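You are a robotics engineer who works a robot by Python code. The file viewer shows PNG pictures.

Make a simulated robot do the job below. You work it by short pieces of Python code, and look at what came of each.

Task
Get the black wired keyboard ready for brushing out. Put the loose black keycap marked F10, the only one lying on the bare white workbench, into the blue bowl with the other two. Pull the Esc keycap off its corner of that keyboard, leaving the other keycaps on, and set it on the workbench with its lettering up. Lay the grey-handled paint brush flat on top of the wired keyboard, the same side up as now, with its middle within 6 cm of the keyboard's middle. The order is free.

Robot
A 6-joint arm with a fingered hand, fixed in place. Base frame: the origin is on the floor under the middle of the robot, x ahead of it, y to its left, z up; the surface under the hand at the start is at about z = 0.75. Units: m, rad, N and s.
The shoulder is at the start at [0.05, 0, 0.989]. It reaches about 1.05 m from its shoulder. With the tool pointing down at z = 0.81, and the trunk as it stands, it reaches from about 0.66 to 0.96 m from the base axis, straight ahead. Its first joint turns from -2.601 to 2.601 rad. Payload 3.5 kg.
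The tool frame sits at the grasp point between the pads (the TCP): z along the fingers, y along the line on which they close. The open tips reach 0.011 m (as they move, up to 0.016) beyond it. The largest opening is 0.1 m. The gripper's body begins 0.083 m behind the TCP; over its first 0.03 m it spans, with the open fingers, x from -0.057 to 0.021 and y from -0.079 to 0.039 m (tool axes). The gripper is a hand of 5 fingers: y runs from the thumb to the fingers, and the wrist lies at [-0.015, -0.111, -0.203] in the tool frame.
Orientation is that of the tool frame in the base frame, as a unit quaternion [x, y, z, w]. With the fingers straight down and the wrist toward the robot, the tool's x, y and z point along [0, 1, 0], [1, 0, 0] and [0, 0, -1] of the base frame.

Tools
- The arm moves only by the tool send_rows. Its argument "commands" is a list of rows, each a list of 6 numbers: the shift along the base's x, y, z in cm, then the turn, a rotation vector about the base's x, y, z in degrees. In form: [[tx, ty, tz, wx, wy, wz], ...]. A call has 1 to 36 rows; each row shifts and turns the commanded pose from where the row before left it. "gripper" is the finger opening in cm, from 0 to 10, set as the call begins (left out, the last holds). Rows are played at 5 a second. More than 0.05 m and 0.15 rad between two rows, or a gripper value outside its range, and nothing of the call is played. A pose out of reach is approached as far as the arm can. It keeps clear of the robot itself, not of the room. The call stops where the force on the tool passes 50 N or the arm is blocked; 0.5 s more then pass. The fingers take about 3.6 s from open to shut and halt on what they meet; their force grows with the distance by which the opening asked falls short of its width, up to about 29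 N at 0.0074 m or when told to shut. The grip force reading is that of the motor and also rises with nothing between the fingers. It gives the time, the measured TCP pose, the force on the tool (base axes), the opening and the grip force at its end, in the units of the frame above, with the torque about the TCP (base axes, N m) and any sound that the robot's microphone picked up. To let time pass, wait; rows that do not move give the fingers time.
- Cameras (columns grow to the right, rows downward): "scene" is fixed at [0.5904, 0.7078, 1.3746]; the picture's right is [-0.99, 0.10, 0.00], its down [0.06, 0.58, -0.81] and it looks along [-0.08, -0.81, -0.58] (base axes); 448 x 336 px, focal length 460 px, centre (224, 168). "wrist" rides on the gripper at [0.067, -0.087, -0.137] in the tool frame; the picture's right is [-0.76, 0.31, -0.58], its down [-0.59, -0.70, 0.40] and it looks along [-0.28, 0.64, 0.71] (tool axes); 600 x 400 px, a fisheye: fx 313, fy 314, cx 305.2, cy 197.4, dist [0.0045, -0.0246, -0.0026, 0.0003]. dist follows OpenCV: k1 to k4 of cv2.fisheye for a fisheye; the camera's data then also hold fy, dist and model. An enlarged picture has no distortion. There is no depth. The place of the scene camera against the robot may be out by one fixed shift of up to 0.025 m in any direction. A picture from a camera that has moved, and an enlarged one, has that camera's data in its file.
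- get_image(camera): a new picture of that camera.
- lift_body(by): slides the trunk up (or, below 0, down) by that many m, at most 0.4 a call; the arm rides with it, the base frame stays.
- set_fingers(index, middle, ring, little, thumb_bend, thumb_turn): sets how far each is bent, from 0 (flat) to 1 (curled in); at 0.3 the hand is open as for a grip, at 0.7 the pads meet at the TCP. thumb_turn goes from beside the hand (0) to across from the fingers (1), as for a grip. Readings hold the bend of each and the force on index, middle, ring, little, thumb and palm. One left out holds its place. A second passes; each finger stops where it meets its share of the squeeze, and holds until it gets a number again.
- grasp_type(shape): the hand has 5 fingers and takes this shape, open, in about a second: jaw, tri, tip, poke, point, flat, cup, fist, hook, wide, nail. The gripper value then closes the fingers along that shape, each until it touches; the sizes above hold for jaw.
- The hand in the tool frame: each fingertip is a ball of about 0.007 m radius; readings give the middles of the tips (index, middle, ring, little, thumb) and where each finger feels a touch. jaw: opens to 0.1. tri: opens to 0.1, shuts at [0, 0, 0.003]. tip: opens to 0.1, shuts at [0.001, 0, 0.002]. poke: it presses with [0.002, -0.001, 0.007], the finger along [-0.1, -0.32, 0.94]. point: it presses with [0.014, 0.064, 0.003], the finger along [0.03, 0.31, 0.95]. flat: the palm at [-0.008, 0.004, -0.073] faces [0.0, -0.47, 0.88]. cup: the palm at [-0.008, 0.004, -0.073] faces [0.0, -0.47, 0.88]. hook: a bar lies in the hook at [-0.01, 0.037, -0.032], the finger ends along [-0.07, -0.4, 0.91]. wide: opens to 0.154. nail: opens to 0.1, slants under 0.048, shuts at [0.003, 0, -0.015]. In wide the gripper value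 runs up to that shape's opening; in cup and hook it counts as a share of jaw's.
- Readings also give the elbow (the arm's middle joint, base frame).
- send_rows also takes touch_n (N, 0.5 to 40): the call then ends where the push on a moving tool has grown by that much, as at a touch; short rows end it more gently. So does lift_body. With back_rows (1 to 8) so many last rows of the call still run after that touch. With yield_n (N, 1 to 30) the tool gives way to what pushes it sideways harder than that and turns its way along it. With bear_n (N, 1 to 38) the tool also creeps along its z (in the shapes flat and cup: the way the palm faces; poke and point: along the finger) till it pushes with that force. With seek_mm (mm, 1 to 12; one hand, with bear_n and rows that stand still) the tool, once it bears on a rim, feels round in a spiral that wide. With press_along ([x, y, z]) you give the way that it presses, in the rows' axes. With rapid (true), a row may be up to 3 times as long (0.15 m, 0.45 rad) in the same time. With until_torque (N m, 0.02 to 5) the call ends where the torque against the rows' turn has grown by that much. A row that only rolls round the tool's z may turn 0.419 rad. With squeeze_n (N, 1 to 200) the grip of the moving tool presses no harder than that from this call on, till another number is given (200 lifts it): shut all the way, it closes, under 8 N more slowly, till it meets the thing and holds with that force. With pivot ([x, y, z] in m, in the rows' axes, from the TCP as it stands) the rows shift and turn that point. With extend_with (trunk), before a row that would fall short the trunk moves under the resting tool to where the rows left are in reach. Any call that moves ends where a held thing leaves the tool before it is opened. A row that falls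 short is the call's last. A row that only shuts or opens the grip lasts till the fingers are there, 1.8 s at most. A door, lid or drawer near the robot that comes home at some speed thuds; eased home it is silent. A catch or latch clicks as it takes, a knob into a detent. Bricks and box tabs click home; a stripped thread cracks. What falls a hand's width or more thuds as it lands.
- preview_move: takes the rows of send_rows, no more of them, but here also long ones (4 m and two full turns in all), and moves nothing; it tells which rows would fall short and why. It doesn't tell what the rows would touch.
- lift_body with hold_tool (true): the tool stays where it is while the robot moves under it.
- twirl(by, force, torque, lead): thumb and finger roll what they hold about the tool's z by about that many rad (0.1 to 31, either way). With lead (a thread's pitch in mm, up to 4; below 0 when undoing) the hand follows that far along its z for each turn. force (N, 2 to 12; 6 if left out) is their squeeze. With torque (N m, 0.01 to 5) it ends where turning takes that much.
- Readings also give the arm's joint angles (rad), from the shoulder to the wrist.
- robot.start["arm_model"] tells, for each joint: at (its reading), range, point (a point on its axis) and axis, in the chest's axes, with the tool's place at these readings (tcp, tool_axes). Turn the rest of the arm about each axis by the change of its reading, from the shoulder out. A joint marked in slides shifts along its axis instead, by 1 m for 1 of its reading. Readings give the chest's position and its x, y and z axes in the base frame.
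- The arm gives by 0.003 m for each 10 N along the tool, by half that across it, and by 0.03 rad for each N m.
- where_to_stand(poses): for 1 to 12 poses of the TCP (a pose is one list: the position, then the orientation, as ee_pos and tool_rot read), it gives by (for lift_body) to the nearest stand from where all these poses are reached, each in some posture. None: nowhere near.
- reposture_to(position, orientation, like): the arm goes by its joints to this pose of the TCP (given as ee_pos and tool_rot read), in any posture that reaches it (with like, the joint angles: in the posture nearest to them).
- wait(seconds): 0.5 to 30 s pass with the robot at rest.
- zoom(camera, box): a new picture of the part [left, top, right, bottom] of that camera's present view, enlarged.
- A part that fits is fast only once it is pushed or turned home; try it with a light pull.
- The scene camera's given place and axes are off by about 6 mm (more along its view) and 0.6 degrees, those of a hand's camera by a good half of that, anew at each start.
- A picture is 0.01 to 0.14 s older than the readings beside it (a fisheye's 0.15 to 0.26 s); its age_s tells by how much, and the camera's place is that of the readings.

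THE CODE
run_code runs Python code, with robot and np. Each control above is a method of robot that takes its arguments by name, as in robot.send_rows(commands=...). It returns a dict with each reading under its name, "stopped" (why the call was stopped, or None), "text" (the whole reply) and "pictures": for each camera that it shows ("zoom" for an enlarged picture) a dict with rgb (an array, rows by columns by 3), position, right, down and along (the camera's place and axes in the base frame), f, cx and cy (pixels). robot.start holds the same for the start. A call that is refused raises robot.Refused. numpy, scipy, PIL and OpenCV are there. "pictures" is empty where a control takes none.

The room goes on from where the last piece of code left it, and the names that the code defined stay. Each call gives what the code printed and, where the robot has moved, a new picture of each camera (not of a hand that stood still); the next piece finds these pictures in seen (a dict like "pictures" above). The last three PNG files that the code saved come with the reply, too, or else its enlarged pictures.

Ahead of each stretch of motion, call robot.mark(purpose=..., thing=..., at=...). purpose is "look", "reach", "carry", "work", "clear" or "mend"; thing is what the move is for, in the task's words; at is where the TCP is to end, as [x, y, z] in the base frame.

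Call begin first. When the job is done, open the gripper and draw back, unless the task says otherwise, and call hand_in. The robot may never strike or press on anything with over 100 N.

Request:
begin()

```text
The code runs in /workdir/runs/start0.
time_s: 0.0
ee_pos: [0.742, -0.0469, 1.029]
tool_rot: [0.707, 0.707, -0.001, -0.001]
wrist_force: [-0.4, -0.2, -0.1]
ft_torque: [-0.04, 0.0, 0.0]
finger_gap: 0.1
gripper_force: 0.1
shape: jaw
bend: [0.3, 0.3, 0.3, 0.3, 0.3, 0.98]
finger forces: [0.0, 0.0, 0.1, 0.0, 0.0, 0.0]
fingertips: [[0.0052, 0.0552, 0.0003], [-0.0105, 0.0567, 0.0044], [-0.0283, 0.0569, -0.0001], [-0.0427, 0.0529, -0.0207], [0.0, -0.058, 0.0032]]
joint angles: [0.108, 1.967, 0.0, 0.152, 0.068, -1.325, -0.103]
elbow: [0.5405, -0.0505, 1.1965]
trunk travel left (down, up): [-0.484, 0.226]
chest position: [0.0009, 0.0006, 0.9886]
chest axes: [[1.0, 0.0004, -0.0008], [-0.0004, 1.0, -0.0005], [0.0008, 0.0005, 1.0]]
at 0 s; pictures: scene, wrist
```

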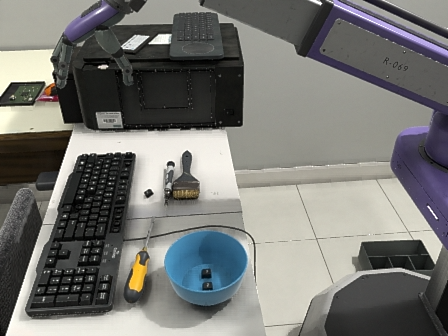

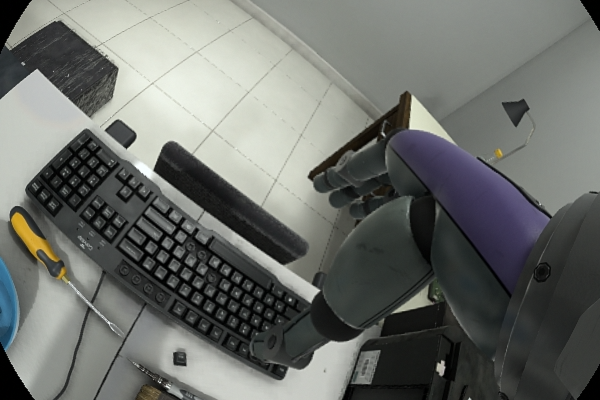

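```python
from PIL import Image
import cv2
print(robot.start.keys())
for k,v in robot.start['pictures'].items():
    print(k,{a:(b if a!='rgb' else b.shape) for a,b in v.items()})
print(robot.start['arm_model'])
Z={}
def zm(name,cam,box):
    r=robot.zoom(camera=cam,box=box)
    p=r['pictures']['zoom']
    Z[name]=p
    Image.fromarray(p['rgb']).save(name+'.png')
    print(name,{a:(b if a!='rgb' else b.shape) for a,b in p.items()})
    return p
zm('s1','scene',[10,130,270,325])
zm('s2','scene',[120,140,220,215])
zm('s3','scene',[60,140,160,215])
```

```text
dict_keys(['stopped', 'text', 'time_s', 'ee_pos', 'tool_rot', 'wrist_force', 'ft_torque', 'finger_gap', 'gripper_force', 'shape', 'bend', 'finger forces', 'fingertips', 'joint angles', 'elbow', 'trunk travel left (down, up)', 'chest position', 'chest axes', 'pictures', 'arm_model'])
scene {'position': array([0.5904, 0.7078, 1.3746]), 'right': array([-0.9949,  0.1007,  0.    ]), 'down': array([ 0.0584,  0.5773, -0.8144]), 'along': array([-0.082 , -0.8103, -0.5803]), 'f': 460.3, 'cx': 224.0, 'cy': 168.0, 'age_s': 0.115, 'rgb': (336, 448, 3)}
wrist {'position': array([0.6555, 0.019 , 1.1664]), 'right': array([ 0.3076, -0.7565,  0.5771]), 'down': array([-0.7028, -0.5895, -0.3981]), 'along': array([ 0.6413, -0.2832, -0.713 ]), 'f': 313.0, 'cx': 305.2, 'cy': 197.4, 'fy': 314.0, 'dist': array([ 0.0045, -0.0246, -0.0026,  0.0003]), 'model': 'fisheye', 'age_s': 0.208, 'rgb': (400, 600, 3)}
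{'at': [0.10821, 1.96768, 0.0, 0.15254, 0.0672, -1.3254, -0.10315], 'range': [[-2.56563, 2.56563], [0.66323, 2.40855], [0.0, 0.0], [0.0, 0.33161], [-2.86234, 2.86234], [-2.00713, 2.00713], [-3.00197, 3.00197]], 'point': [[0.0493, -0.0004, -0.1296], [0.0492, -0.0005, 0.0004], [0.3791, -0.0364, 0.1398], [0.5373, -0.0536, 0.2066], [0.5373, -0.0536, 0.2066], [0.629, -0.0636, 0.2453], [0.6682, -0.0636, 0.1935]], 'axis': [[0.0008, 0.0005, -1.0], [-0.108, -0.9942, -0.0006], [0.0, 0.0, 0.0], [0.9166, -0.0998, 0.3873], [0.9166, -0.0998, 0.3873], [-0.0818, -0.9947, -0.0626], [0.6024, 0.0006, -0.7982]], 'slides': [False, False, False, True, False, False, False], 'tcp': [0.7404, -0.0485, 0.0425], 'tool_axes': [[-0.0004, 1.0, 0.0005], [1.0, 0.0004, 0.0007], [0.0007, 0.0005, -1.0]]}
s1 {'position': array([0.5904, 0.7078, 1.3746]), 'right': array([-0.9949,  0.1007,  0.    ]), 'down': array([ 0.0584,  0.5773, -0.8144]), 'along': array([-0.082 , -0.8103, -0.5803]), 'f': 793.2, 'cx': 368.7, 'cy': 65.5, 'age_s': 0.115, 'rgb': (336, 448, 3)}
s2 {'position': array([0.5904, 0.7078, 1.3746]), 'right': array([-0.9949,  0.1007,  0.    ]), 'down': array([ 0.0584,  0.5773, -0.8144]), 'along': array([-0.082 , -0.8103, -0.5803]), 'f': 2062.2, 'cx': 465.9, 'cy': 125.4, 'age_s': 0.115, 'rgb': (336, 448, 3)}
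s3 {'position': array([0.5904, 0.7078, 1.3746]), 'right': array([-0.9949,  0.1007,  0.    ]), 'down': array([ 0.0584,  0.5773, -0.8144]), 'along': array([-0.082 , -0.8103, -0.5803]), 'f': 2062.2, 'cx': 734.7, 'cy': 125.4, 'age_s': 0.115, 'rgb': (336, 448, 3)}
at 0 s; pictures: s1.png, s2.png, s3.png
```

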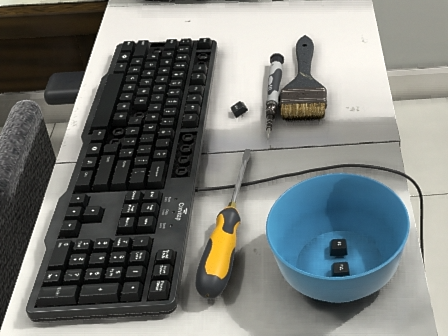

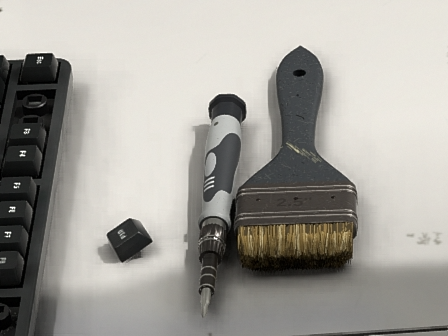

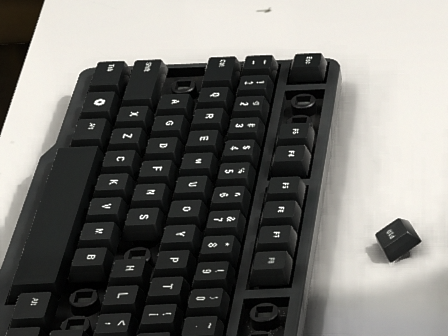

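```python
def zm(name,cam,box,up=2):
    r=robot.zoom(camera=cam,box=box)
    p=r['pictures']['zoom']
    Z[name]=p
    im=Image.fromarray(p['rgb']); im=im.resize((im.width*up,im.height*up),Image.BICUBIC); im.save(name+'.png')
    print(name,{a:(b if a!='rgb' else b.shape) for a,b in p.items()})
    return p
zm('s4','scene',[105,140,161,182])
zm('w1','wrist',[150,300,330,400])
zm('w2','wrist',[0,100,330,400])
```

```text
s4 {'position': array([0.5904, 0.7078, 1.3746]), 'right': array([-0.9949,  0.1007,  0.    ]), 'down': array([ 0.0584,  0.5773, -0.8144]), 'along': array([-0.082 , -0.8103, -0.5803]), 'f': 3682.6, 'cx': 952.0, 'cy': 224.0, 'age_s': 0.115, 'rgb': (336, 448, 3)}
w1 {'position': array([0.6555, 0.019 , 1.1664]), 'right': array([ 0.3076, -0.7565,  0.5771]), 'down': array([-0.7028, -0.5895, -0.3981]), 'along': array([ 0.6413, -0.2832, -0.713 ]), 'f': 802.8, 'cx': 525.2, 'cy': -178.2, 'age_s': 0.208, 'rgb': (600, 600, 3)}
w2 {'position': array([0.6555, 0.019 , 1.1664]), 'right': array([ 0.3076, -0.7565,  0.5771]), 'down': array([-0.7028, -0.5895, -0.3981]), 'along': array([ 0.6413, -0.2832, -0.713 ]), 'f': 224.2, 'cx': 480.6, 'cy': 119.1, 'age_s': 0.208, 'rgb': (600, 600, 3)}
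at 0 s; pictures: s4.png, w1.png, w2.png
```

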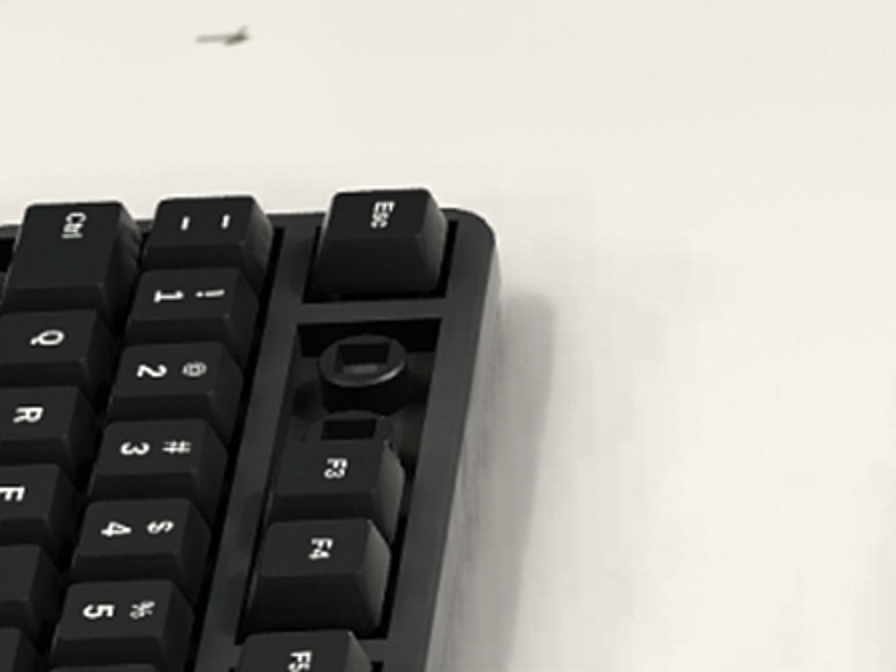

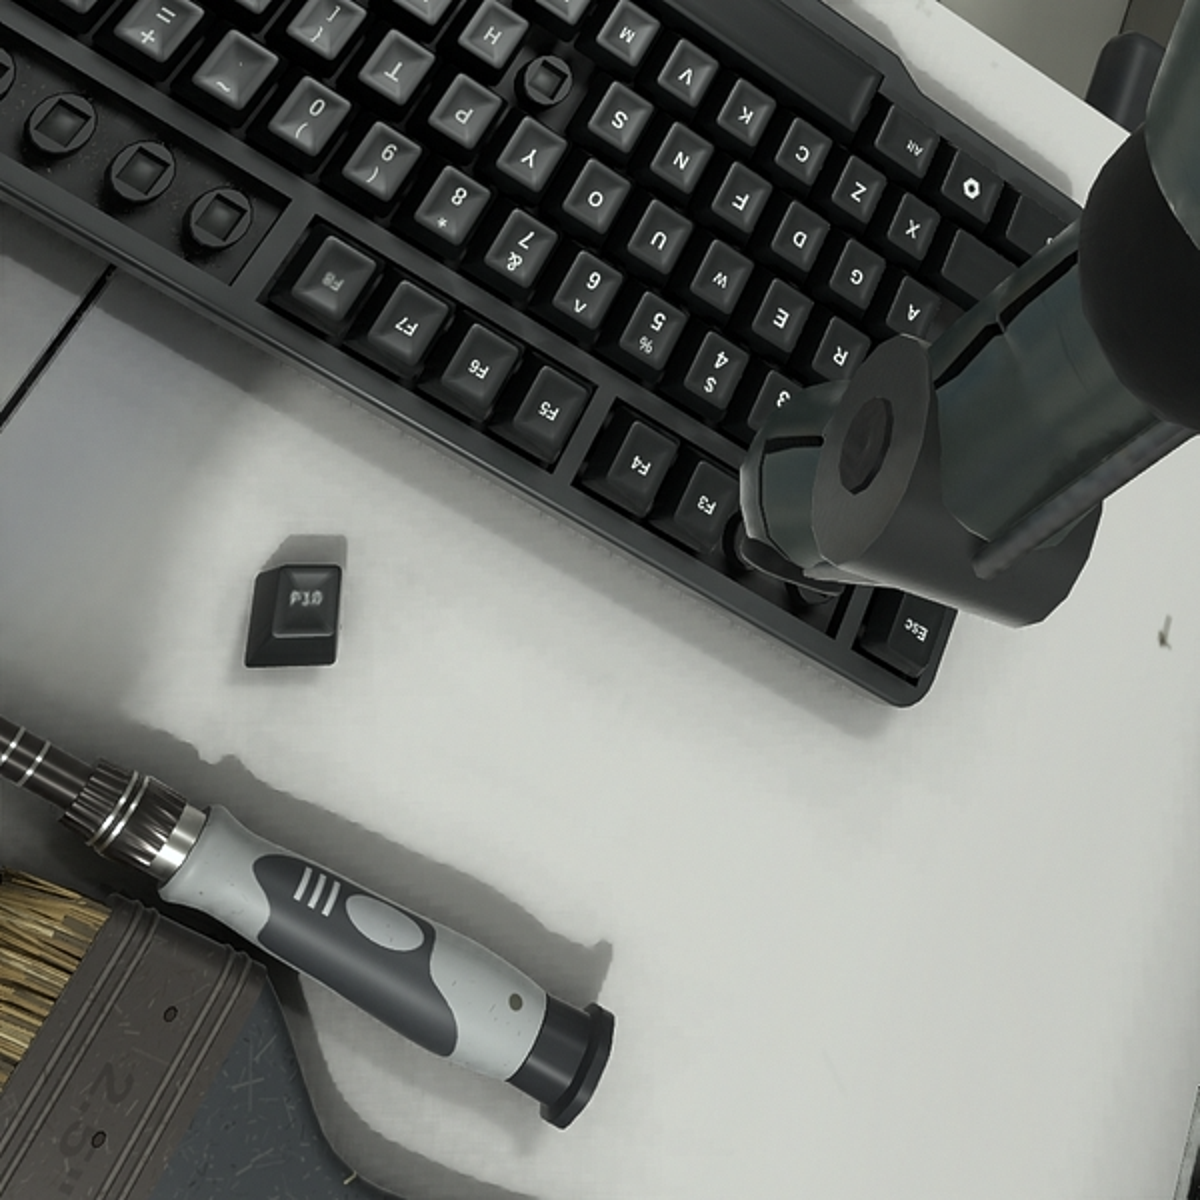

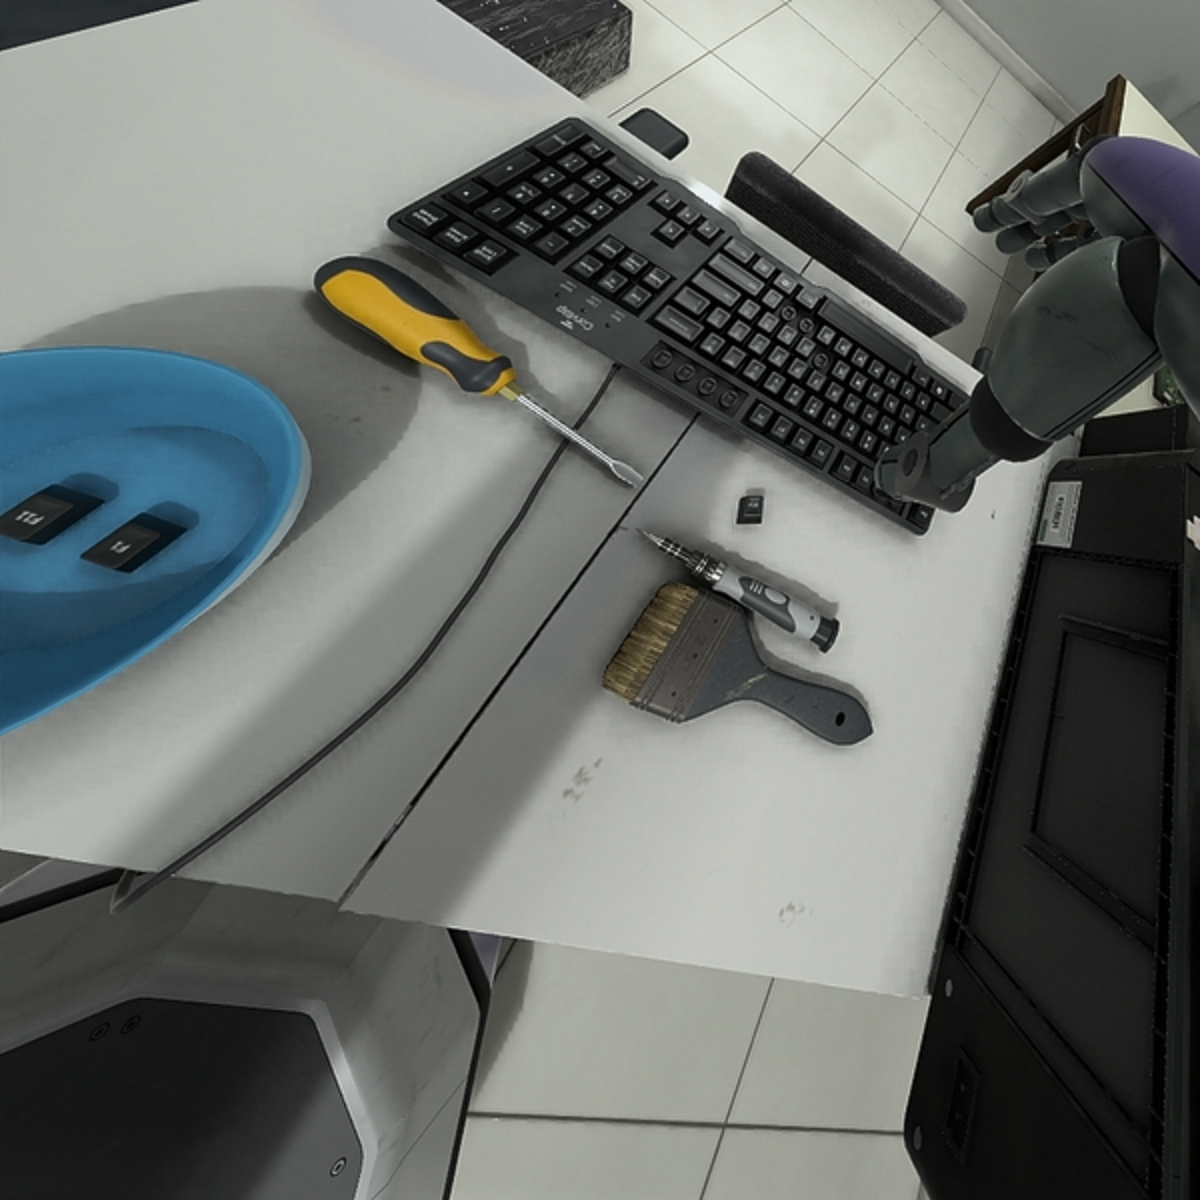

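```python
def ray(p,u,v,up=2):
    # u,v in upscaled picture
    u=(u+0.5)/up-0.5 if False else u/up; v=v/up
    d=p['along']+p['right']*(u-p['cx'])/p['f']+p['down']*(v-p['cy'])/p['f']
    return np.array(p['position']),d/np.linalg.norm(d)
def onz(p,u,v,z,up=2):
    o,d=ray(p,u,v,up); return o+d*(z-o[2])/d[2]
def tri(*rays):
    A=np.zeros((3,3));b=np.zeros(3)
    for o,d in rays:
        M=np.eye(3)-np.outer(d,d);A+=M;b+=M@o
    x=np.linalg.solve(A,b)
    return x,[np.round((np.eye(3)-np.outer(d,d))@(x-o),4) for o,d in rays]
def proj(p,X,up=2):
    d=np.array(X)-p['position']
    return np.array([(d@p['right']/(d@p['along'])*p['f']+p['cx'])*up,(d@p['down']/(d@p['along'])*p['f']+p['cy'])*up])
np.set_printoptions(precision=4,suppress=True)
pairs={'Esc':((382,214),(916,629)),'F3':((336,468),(706,504)),'F4':((320,548),(640,466)),'F5':((299,661),(548,411)),'R':((27,414),(841,355)),'5':((97,611),(657,322)),'4':((115,529),(721,360))}
for k,(a,b) in pairs.items():
    print(k,tri(ray(Z['s4'],*a),ray(Z['w1'],*b)))
print('F10',tri(ray(Z['s2'],122,234,1),ray(Z['w1'],306,598)))
print('hole',tri(ray(Z['s2'],299,73,1),ray(Z['w2'],840,719)))
print('dot',tri(ray(Z['s2'],217,122,1),ray(Z['w1'],516,1002)))
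print('tip',tri(ray(Z['s2'],203,317,1),ray(Z['w2'],636,529)))
print('mark',tri(ray(Z['s4'],238,37),ray(Z['w1'],1163,637)))
print('mark2',tri(ray(Z['s2'],425,240,1),ray(Z['w2'],582,780)))
zm('w3','wrist',[255,335,325,400])
zm('w4','wrist',[160,340,200,380])
zm('s5','scene',[130,178,170,208])
```

```text
Esc (array([ 0.7238, -0.2047,  0.7794]), [array([0.0026, 0.0001, 0.0004]), array([-0.0026, -0.0001, -0.0004])])
F3 (array([ 0.7261, -0.1422,  0.7786]), [array([0.0027, 0.0001, 0.0005]), array([-0.0027, -0.0001, -0.0005])])
F4 (array([ 0.7269, -0.1238,  0.7783]), [array([0.0025, 0.0001, 0.0004]), array([-0.0025, -0.0001, -0.0004])])
F5 (array([ 0.7279, -0.0986,  0.7779]), [array([0.0025, 0.0001, 0.0005]), array([-0.0025, -0.0001, -0.0005])])
R (array([ 0.7697, -0.1598,  0.7788]), [array([ 0.0021, -0.    ,  0.0006]), array([-0.0021,  0.    , -0.0006])])
5 (array([ 0.7554, -0.1126,  0.7782]), [array([0.002 , 0.    , 0.0005]), array([-0.002 , -0.    , -0.0005])])
4 (array([ 0.7549, -0.1312,  0.7784]), [array([0.0022, 0.    , 0.0006]), array([-0.0022, -0.    , -0.0006])])
F10 (array([ 0.6791, -0.0751,  0.7622]), [array([0.0032, 0.0002, 0.0002]), array([-0.0032, -0.0002, -0.0002])])
hole (array([ 0.5907, -0.2046,  0.7605]), [array([ 0.0035,  0.0005, -0.0008]), array([-0.0035, -0.0005,  0.0008])])
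dot (array([ 0.6339, -0.1507,  0.7703]), [array([ 0.0039,  0.0004, -0.0004]), array([-0.0039, -0.0004,  0.0004])])
tip (array([ 0.6411, -0.0157,  0.7574]), [array([ 0.0034,  0.0003, -0.0001]), array([-0.0034, -0.0003,  0.0001])])
mark (array([ 0.7547, -0.2935,  0.7562]), [array([0.0025, 0.    , 0.0006]), array([-0.0025, -0.    , -0.0006])])
mark2 (array([ 0.5353, -0.0702,  0.7491]), [array([ 0.0038,  0.0007, -0.0012]), array([-0.0038, -0.0007,  0.0012])])
w3 {'position': array([0.6555, 0.019 , 1.1664]), 'right': array([ 0.3076, -0.7565,  0.5771]), 'down': array([-0.7028, -0.5895, -0.3981]), 'along': array([ 0.6413, -0.2832, -0.713 ]), 'f': 2034.8, 'cx': 417.6, 'cy': -954.8, 'age_s': 0.208, 'rgb': (600, 600, 3)}
w4 {'position': array([0.6555, 0.019 , 1.1664]), 'right': array([ 0.3076, -0.7565,  0.5771]), 'down': array([-0.7028, -0.5895, -0.3981]), 'along': array([ 0.6413, -0.2832, -0.713 ]), 'f': 2238.2, 'cx': 1369.8, 'cy': -1083.2, 'age_s': 0.208, 'rgb': (600, 600, 3)}
s5 {'position': array([0.5904, 0.7078, 1.3746]), 'right': array([-0.9949,  0.1007,  0.    ]), 'down': array([ 0.0584,  0.5773, -0.8144]), 'along': array([-0.082 , -0.8103, -0.5803]), 'f': 5155.6, 'cx': 1052.8, 'cy': -112.0, 'age_s': 0.115, 'rgb': (336, 448, 3)}
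at 0 s; pictures: w3.png, w4.png, s5.png
```

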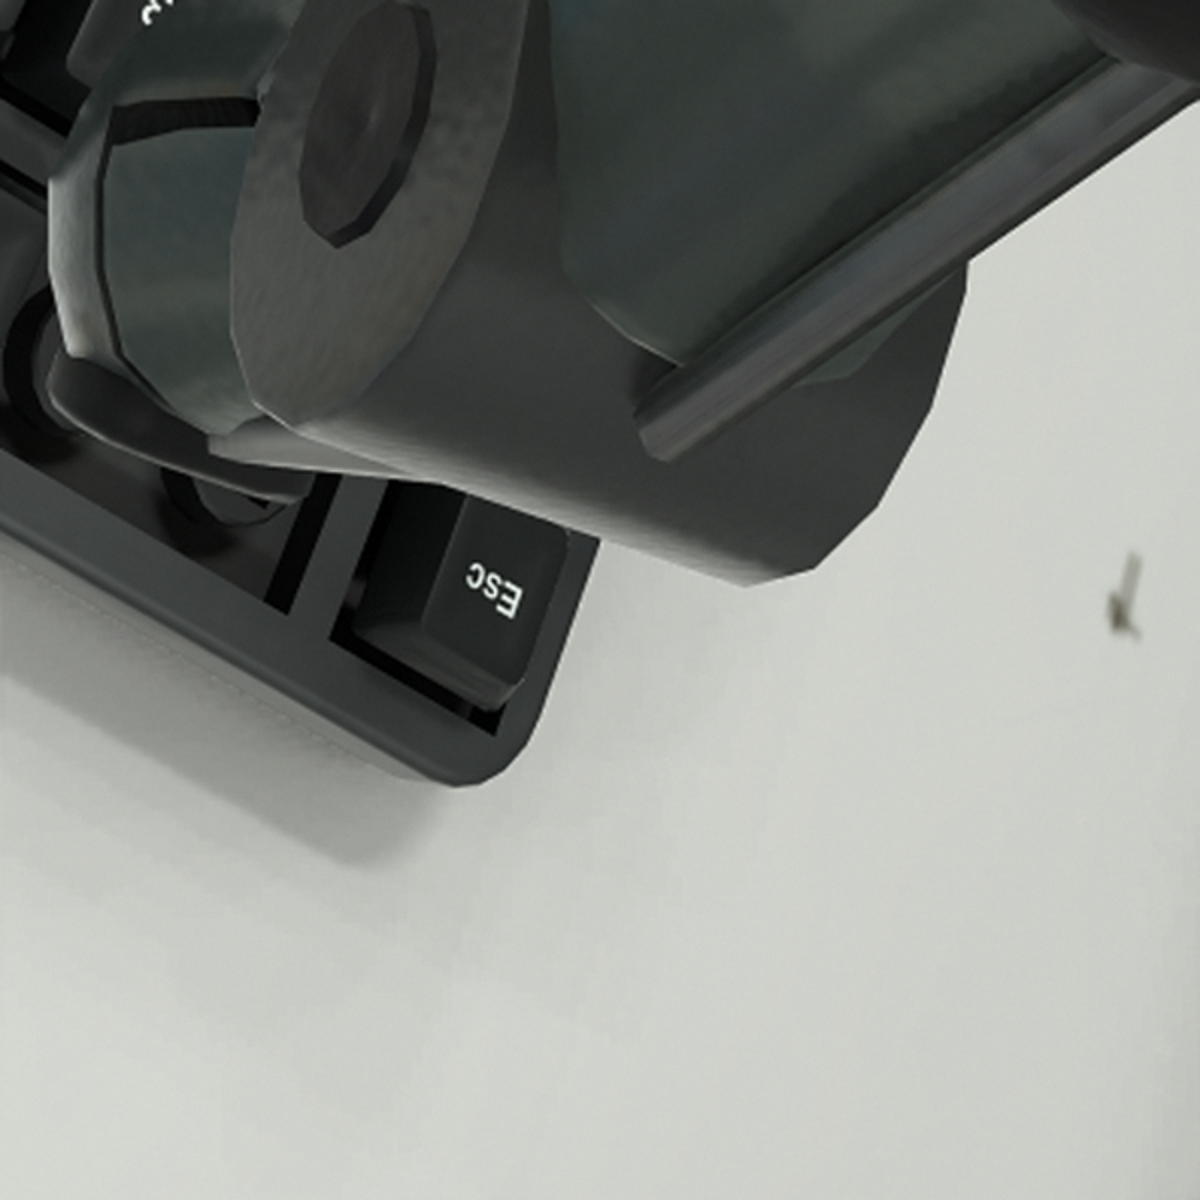

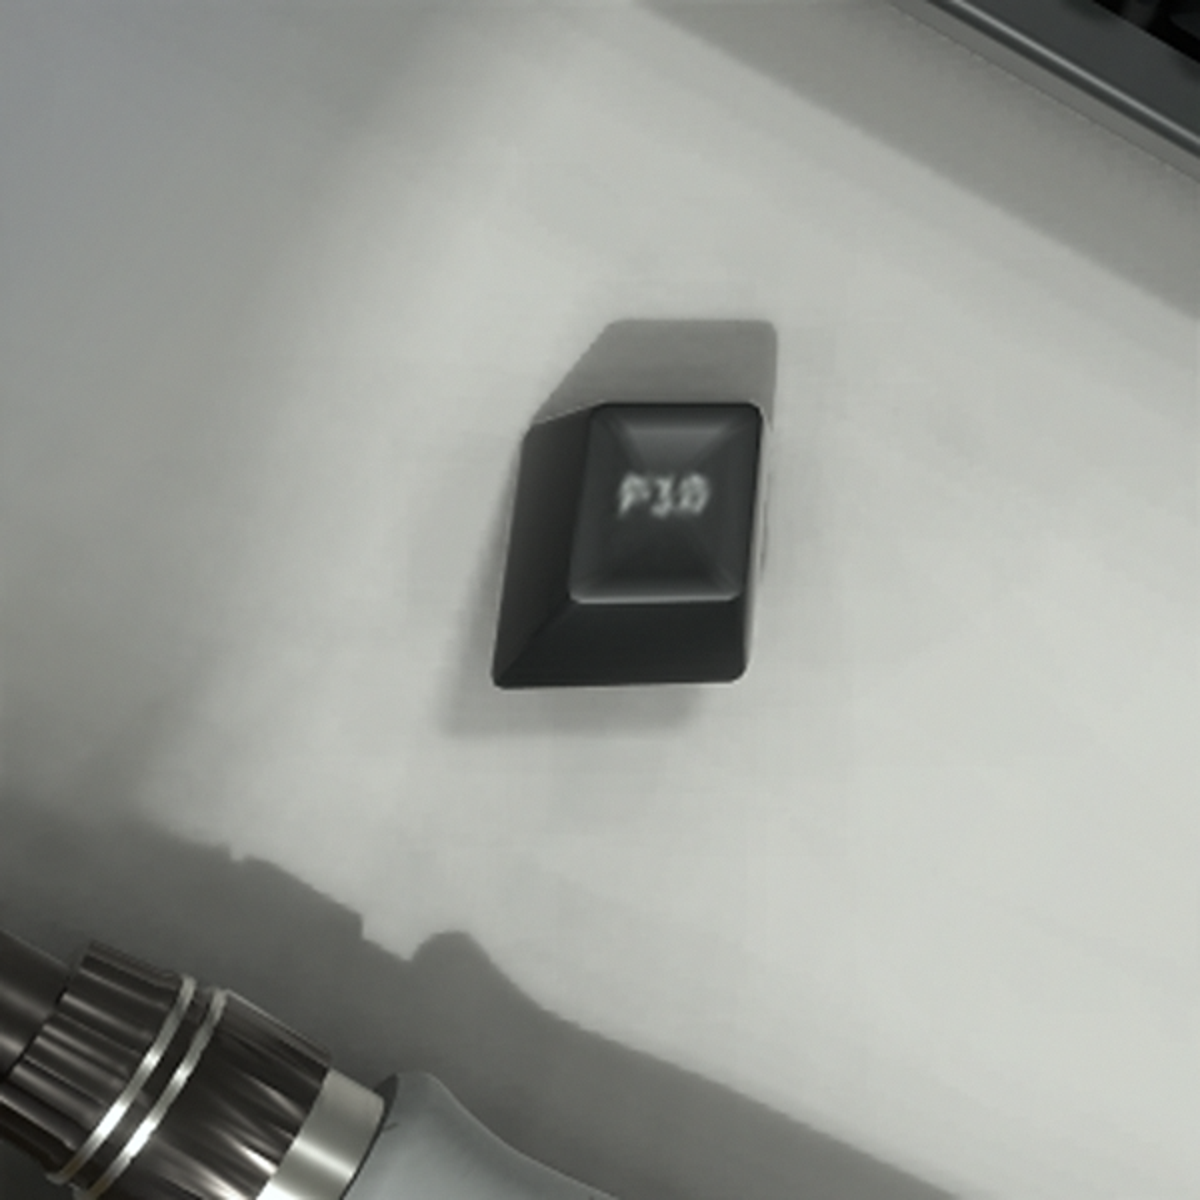

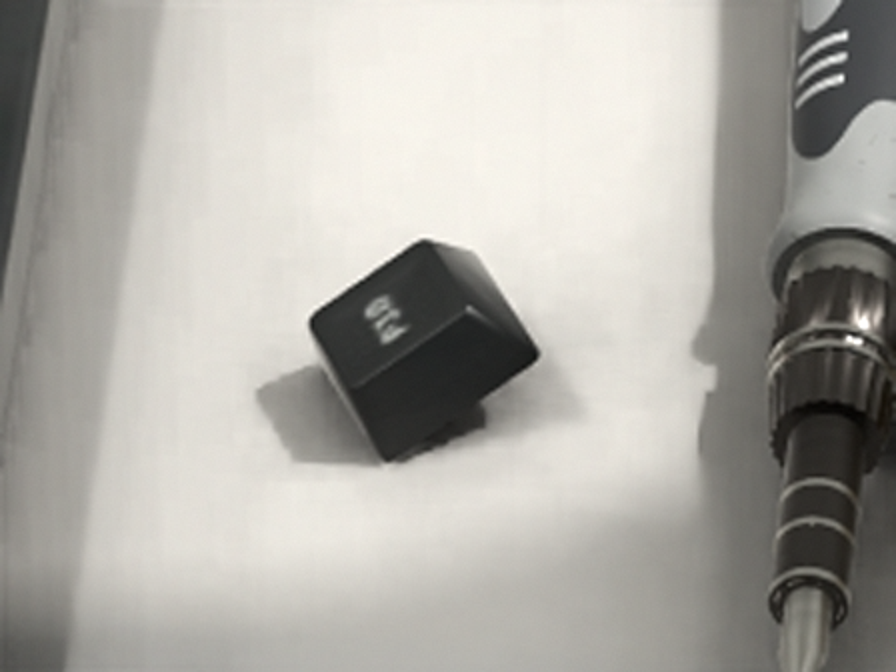

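```python
SH=np.array([0.0064,0.0004,0.0004])
def sray(n,u,v,up=2):
    o,d=ray(Z[n],u,v,up); return o+SH,d
F={}
for k,(a,b) in {'TL':((352,390),(595,406)),'TR':((308,320),(762,404)),'BR':((425,237),(743,600)),'BL':((470,307),(569,602)),'bTL':((385,462),(527,430)),'bBL':((542,352),(492,688))}.items():
    F[k],e=tri(sray('s5',*a),ray(Z['w4'],*b)); print(k,F[k],e[0])
zm('s6','scene',[150,215,270,305])
zm('s7','scene',[155,145,215,205])
zm('s8','scene',[30,0,260,170])
```

```text
TL [ 0.6855 -0.0676  0.7599] [0. 0. 0.]
TR [ 0.6901 -0.0786  0.76  ] [0. 0. 0.]
BR [ 0.6785 -0.0832  0.7656] [-0. -0. -0.]
BL [ 0.674  -0.0719  0.7656] [0.0001 0.     0.    ]
bTL [ 0.683  -0.0656  0.7525] [-0. -0. -0.]
bBL [ 0.6678 -0.0713  0.7601] [0.0002 0.     0.    ]
s6 {'position': array([0.5904, 0.7078, 1.3746]), 'right': array([-0.9949,  0.1007,  0.    ]), 'down': array([ 0.0584,  0.5773, -0.8144]), 'along': array([-0.082 , -0.8103, -0.5803]), 'f': 1718.5, 'cx': 276.3, 'cy': -175.5, 'age_s': 0.115, 'rgb': (336, 448, 3)}
s7 {'position': array([0.5904, 0.7078, 1.3746]), 'right': array([-0.9949,  0.1007,  0.    ]), 'down': array([ 0.0584,  0.5773, -0.8144]), 'along': array([-0.082 , -0.8103, -0.5803]), 'f': 2577.8, 'cx': 442.4, 'cy': 128.8, 'age_s': 0.115, 'rgb': (336, 448, 3)}
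s8 {'position': array([0.5904, 0.7078, 1.3746]), 'right': array([-0.9949,  0.1007,  0.    ]), 'down': array([ 0.0584,  0.5773, -0.8144]), 'along': array([-0.082 , -0.8103, -0.5803]), 'f': 896.6, 'cx': 377.9, 'cy': 327.2, 'age_s': 0.115, 'rgb': (336, 448, 3)}
at 0 s; pictures: s6.png, s7.png, s8.png
```

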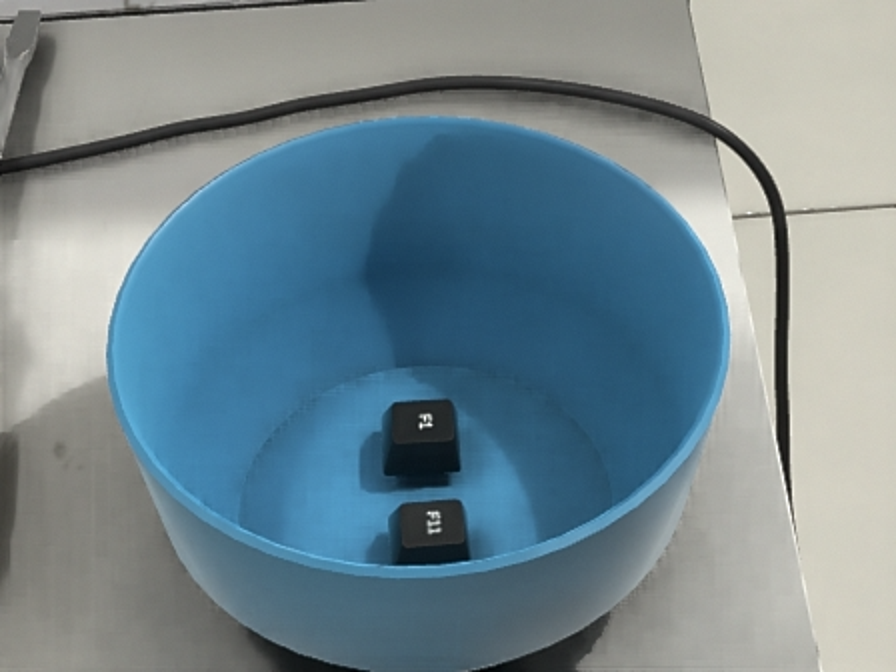

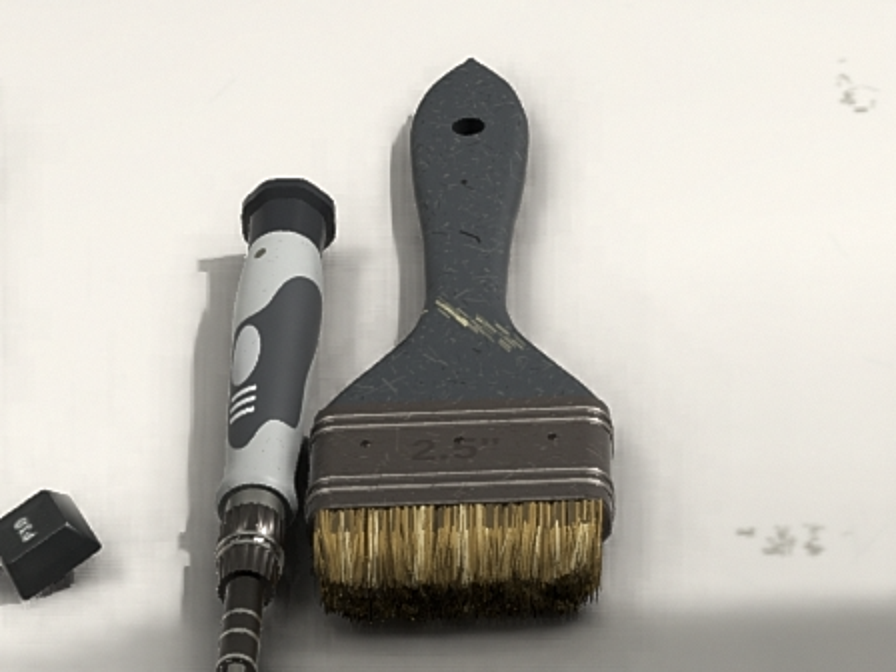

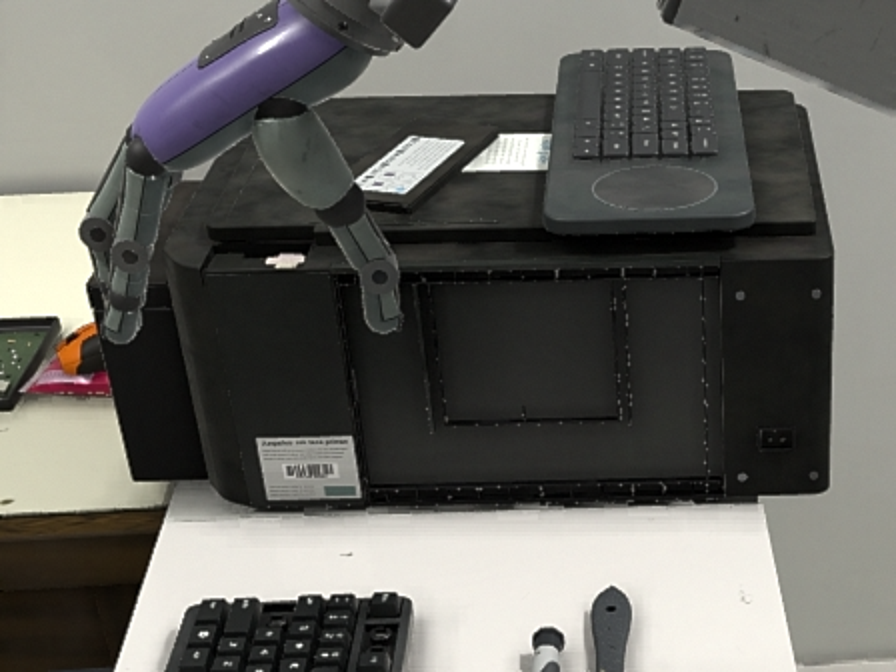

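```python
from scipy.spatial.transform import Rotation as Rot
from scipy.optimize import least_squares
def sz(n,u,v,z,up=2):
    o,d=sray(n,u,v,up); return o+d*(z-o[2])/d[2]
print('F1',tri(sray('s6',425,421),ray(Z['w2'],120,549)))
print('F11',tri(sray('s6',433,522),ray(Z['w2'],35,517)))
rs=[(108,350),(430,116),(729,335),(420,578),(200,190),(640,180),(170,490),(660,490)]
rw=[(0,352),(100,347),(200,358),(270,393),(303,455),(290,510),(200,605),(100,680),(0,735)]
def res(q):
    r=[np.linalg.norm(sz('s6',u,v,q[2])[:2]-q[:2])-q[3] for u,v in rs]
    r+=[np.linalg.norm(onz(Z['w2'],u,v,q[2])[:2]-q[:2])-q[3] for u,v in rw]
    return r
s=least_squares(res,[0.57,0.16,0.82,0.07]);print('bowl',s.x,s.fun)
print('brush tip',tri(sray('s7',471,60),ray(Z['w2'],873,732)))
print('hole',tri(sray('s7',468,126),ray(Z['w2'],840,719)))
print('nail1',tri(sray('s7',366,443),ray(Z['w1'],170,1014)))
print('nail2',tri(sray('s7',459,440),ray(Z['w1'],98,1139)))
print('stain',tri(sray('s7',780,540),ray(Z['w2'],583,777)))
print('stain',tri(sray('s7',855,95),ray(Z['w2'],790,912)))
for n,(u,v) in {'neckL':(426,290),'neckR':(506,290),'wideL':(412,130),'wideR':(528,130),'capR':(336,215),'bodyR':(322,300),'brL':(320,600),'brR':(600,590)}.items(): print(n,sz('s7',u,v,0.76))
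for n,(u,v) in {'k1':(385,225),'k2':(575,115),'k3':(925,538)}.items(): print(n,onz(Z['w2'],u,v,0.77))
for n,(u,v) in {'k1':(175,308),'k2':(26,310),'k3':(217,40),'k4':(115,44)}.items(): print(n,sz('s1',u,v,0.77,1))
print('printer',sz('s8',260,510,0.752),sz('s8',750,502,0.752))
def Rtool(yaw,):
    # yaw of tool y from base x, deg
    a=np.radians(yaw); y=np.array([np.cos(a),np.sin(a),0]); z=np.array([0,0,-1.]); return Rot.from_matrix(np.c_[np.cross(y,z),y,z])
poses=[[0.68,-0.076,0.762]+list(Rtool(-67.4).as_quat()),[0.58,0.17,0.79]+list(Rtool(-67.4).as_quat()),[0.728,-0.204,0.78]+list(Rtool(-92).as_quat())]
print(robot.where_to_stand(poses=poses)['text'])
poses+=[[0.594,-0.15,0.762]+list(Rtool(0).as_quat()),[0.79,0,0.79]+list(Rtool(0).as_quat())]
print(robot.where_to_stand(poses=poses)['text'])
```

```text
F1 (array([0.5722, 0.1603, 0.7637]), [array([ 0.001 ,  0.0001, -0.0002]), array([-0.001 , -0.0001,  0.0002])])
F11 (array([0.5731, 0.1899, 0.7631]), [array([ 0.0016,  0.0002, -0.0002]), array([-0.0016, -0.0002,  0.0002])])
bowl [0.5735 0.1768 0.8115 0.0684] [-0.0008  0.0005  0.0009 -0.0003 -0.0008  0.0009 -0.0011  0.001  -0.0006
 -0.0005  0.0006  0.0009  0.0021  0.0022 -0.0018 -0.0017 -0.0016]
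brush tip (array([ 0.5926, -0.2331,  0.7598]), [array([ 0.0007,  0.0001, -0.0002]), array([-0.0007, -0.0001,  0.0002])])
hole (array([ 0.5941, -0.2022,  0.7634]), [array([ 0.0006,  0.0001, -0.0001]), array([-0.0006, -0.0001,  0.0001])])
nail1 (array([ 0.6177, -0.0896,  0.7667]), [array([ 0.0007,  0.0001, -0.0001]), array([-0.0007, -0.0001,  0.0001])])
nail2 (array([ 0.5998, -0.0886,  0.7667]), [array([ 0.0008,  0.0001, -0.0001]), array([-0.0008, -0.0001,  0.0001])])
stain (array([ 0.5399, -0.0685,  0.7527]), [array([ 0.0014,  0.0002, -0.0004]), array([-0.0014, -0.0002,  0.0004])])
stain (array([ 0.5108, -0.2185,  0.7543]), [array([ 0.0013,  0.0003, -0.0006]), array([-0.0013, -0.0003,  0.0006])])
neckL [ 0.6041 -0.1486  0.76  ]
neckR [ 0.5878 -0.147   0.76  ]
wideL [ 0.6054 -0.2073  0.76  ]
wideR [ 0.5808 -0.2048  0.76  ]
capR [ 0.6219 -0.1772  0.76  ]
bodyR [ 0.6252 -0.1473  0.76  ]
brL [ 0.6267 -0.0509  0.76  ]
brR [ 0.5742 -0.0485  0.76  ]
k1 [0.7288 0.213  0.77  ]
k2 [0.8606 0.21   0.77  ]
k3 [ 0.7121 -0.2192  0.77  ]
k1 [0.7273 0.2279 0.77  ]
k2 [0.863  0.2163 0.77  ]
k3 [ 0.713  -0.2178  0.77  ]
k4 [ 0.8511 -0.2219  0.77  ]
printer [ 0.8248 -0.3625  0.752 ] [ 0.4947 -0.3397  0.752 ]
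by: 0.0
by: -0.2
at 0 s; pictures: scene, wrist
```

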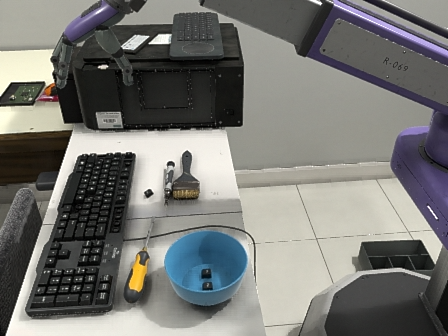

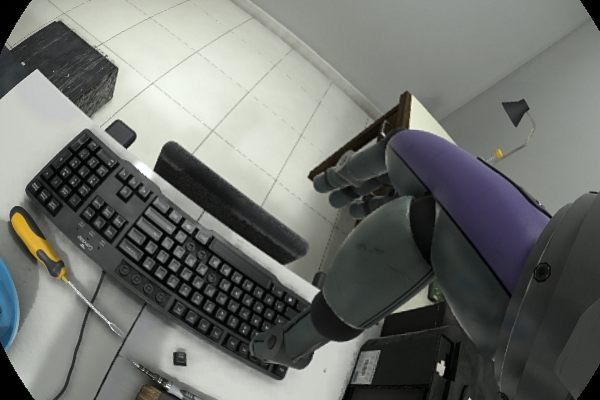

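```python
S={'r':robot.start}
def show(r):
    S['r']=r
    for k in ['stopped','time_s','ee_pos','tool_rot','wrist_force','ft_torque','finger_gap','gripper_force','bend','finger forces','fingertips','joint angles']:
        print(k,r.get(k))
    ex=[k for k in r if k not in robot.start]
    for k in ex: print(k,r[k])
def cur():
    return np.array(S['r']['ee_pos']),Rot.from_quat(S['r']['tool_rot'])
def rows_path(pts,R1=None,step=0.035,rstep=0.12,rspan=(0,1),p0=None,R0=None,ease=True,nmin=1,blend=0.04):
    # polyline with rounded corners, eased speed
    if p0 is None: p0,R0=cur()
    P=[np.array(p0,float)]+[np.array(p,float) for p in pts]
    C=[P[0]]
    for i in range(1,len(P)-1):
        a,b=P[i-1]-P[i],P[i+1]-P[i]
        ra=min(blend,0.5*np.linalg.norm(a)); rb=min(blend,0.5*np.linalg.norm(b))
        A=P[i]+a/np.linalg.norm(a)*ra;B=P[i]+b/np.linalg.norm(b)*rb
        for t in np.linspace(0,1,12): C.append((1-t)**2*A+2*t*(1-t)*P[i]+t*t*B)
    C.append(P[-1]);C=np.array(C)
    s=np.r_[0,np.cumsum(np.linalg.norm(np.diff(C,axis=0),axis=1))];L=max(s[-1],1e-9)
    rv=np.zeros(3) if R1 is None else (R1*R0.inv()).as_rotvec()
    n=nmin
    while True:
        t=np.linspace(0,1,n+1); u=(0.35*t+0.65*(3*t*t-2*t**3)) if ease else t
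        X=np.array([np.interp(u*L,s,C[:,k]) for k in range(3)]).T
        w=np.clip((u-rspan[0])/(rspan[1]-rspan[0]),0,1)
        dX=np.diff(X,axis=0);dW=np.diff(w)[:,None]*rv
        if np.linalg.norm(dX,axis=1).max()<=step and np.linalg.norm(dW,axis=1).max()<=rstep: break
        n+=1
    return np.c_[dX*100,np.degrees(dW)].tolist()
tgt=[0.6805,-0.076,0.805]
rows=rows_path([[0.6805,-0.076,0.86],tgt],Rtool(-67.4),rspan=(0,0.85))
print(len(rows),robot.preview_move(commands=rows)['text'])
robot.mark(purpose='reach',thing='loose black keycap marked F10',at=[0.6805,-0.076,0.763])
show(robot.grasp_type(shape='tip'))
show(robot.send_rows(commands=rows,gripper=3.2))
```

```text
16 every row is in reach
fingertips at the last pose, as now bent (base frame): [[0.706, -0.125, 0.807], [0.691, -0.134, 0.803], [0.676, -0.14, 0.807], [0.66, -0.142, 0.828], [0.657, -0.023, 0.803]]
stopped None
time_s 0.9
ee_pos [0.7423, -0.0478, 1.0291]
tool_rot [0.707, 0.707, -0.001, 0.0]
wrist_force [-0.3, -0.1, 0.4]
ft_torque [-0.02, -0.02, -0.01]
finger_gap 0.0998
gripper_force 0.0
bend [0.3, 0.89, 0.9, 0.91, 0.29, 0.98]
finger forces [0.0, 0.0, 0.0, 0.0, 0.0, 0.0]
fingertips [[0.0007, 0.0549, -0.0002], [-0.0087, -0.0108, -0.03], [-0.0231, -0.0164, -0.0343], [-0.0354, -0.0128, -0.0411], [0.0, -0.058, 0.0032]]
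joint angles [0.108, 1.969, 0.0, 0.152, 0.066, -1.326, -0.103]
stopped None
time_s 5.2
ee_pos [0.679, -0.0759, 0.8061]
tool_rot [0.981, 0.195, 0.001, 0.001]
wrist_force [-0.2, 0.5, 0.3]
ft_torque [0.03, 0.02, 0.01]
finger_gap 0.0333
gripper_force 0.0
bend [0.57, 0.91, 0.94, 0.96, 0.58, 1.0]
finger forces [0.0, 0.1, 0.1, 0.0, 0.1, 0.0]
fingertips [[-0.0003, 0.0228, 0.0038], [-0.0082, -0.0109, -0.0319], [-0.0238, -0.0164, -0.0411], [-0.0334, -0.0156, -0.0477], [0.0002, -0.0235, 0.0033]]
joint angles [-0.037, 1.607, 0.0, 0.093, -0.613, -1.384, 1.262]
joints allow a turn about the tool's z of [1.047, -2.443]
at 5 s; pictures: scene, wrist
```

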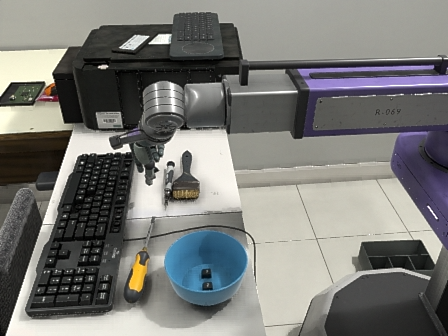

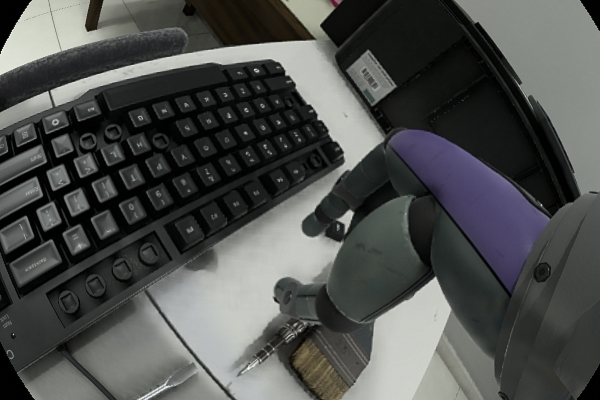

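```python
zm('a1','wrist',[220,190,360,330])
zm('a2','scene',[115,150,195,210])
zm('a3','wrist',[150,110,360,280])
print(proj(Z['a1'],[0.682,-0.0753,0.7628]),proj(Z['a2'],np.array([0.682,-0.0753,0.7628])-SH))
p,R=cur()
for t in S['r']['fingertips']: print(proj(Z['a1'],p+R.apply(t)),proj(Z['a2'],p+R.apply(t)-SH))
```

```text
a1 {'position': array([0.7074, 0.0298, 0.944 ]), 'right': array([-0.5825, -0.5725,  0.577 ]), 'down': array([-0.8127,  0.4223, -0.4015]), 'along': array([-0.0137, -0.7028, -0.7112]), 'f': 1233.2, 'cx': 367.3, 'cy': 29.8, 'age_s': 0.224, 'rgb': (600, 600, 3)}
a2 {'position': array([0.5904, 0.7078, 1.3746]), 'right': array([-0.9949,  0.1007,  0.    ]), 'down': array([ 0.0584,  0.5773, -0.8144]), 'along': array([-0.082 , -0.8103, -0.5803]), 'f': 2577.8, 'cx': 610.4, 'cy': 100.8, 'age_s': 0.131, 'rgb': (336, 448, 3)}
a3 {'position': array([0.7074, 0.0298, 0.944 ]), 'right': array([-0.5825, -0.5725,  0.577 ]), 'down': array([-0.8127,  0.4223, -0.4015]), 'along': array([-0.0137, -0.7028, -0.7112]), 'f': 811.0, 'cx': 452.4, 'cy': 307.2, 'age_s': 0.224, 'rgb': (600, 600, 3)}
[375.268  654.8278] [362.5469 470.2856]
[767.4468 312.465 ] [317.3207 237.2854]
[1052.9167  629.3427] [403.6996 162.1779]
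[1338.1472  818.4236] [491.3548 112.6584]
[1546.5801  870.6036] [536.4357  66.241 ]
[552.6926 853.8137] [402.4937 366.8318]
at 5 s; pictures: a1.png, a2.png, a3.png
```

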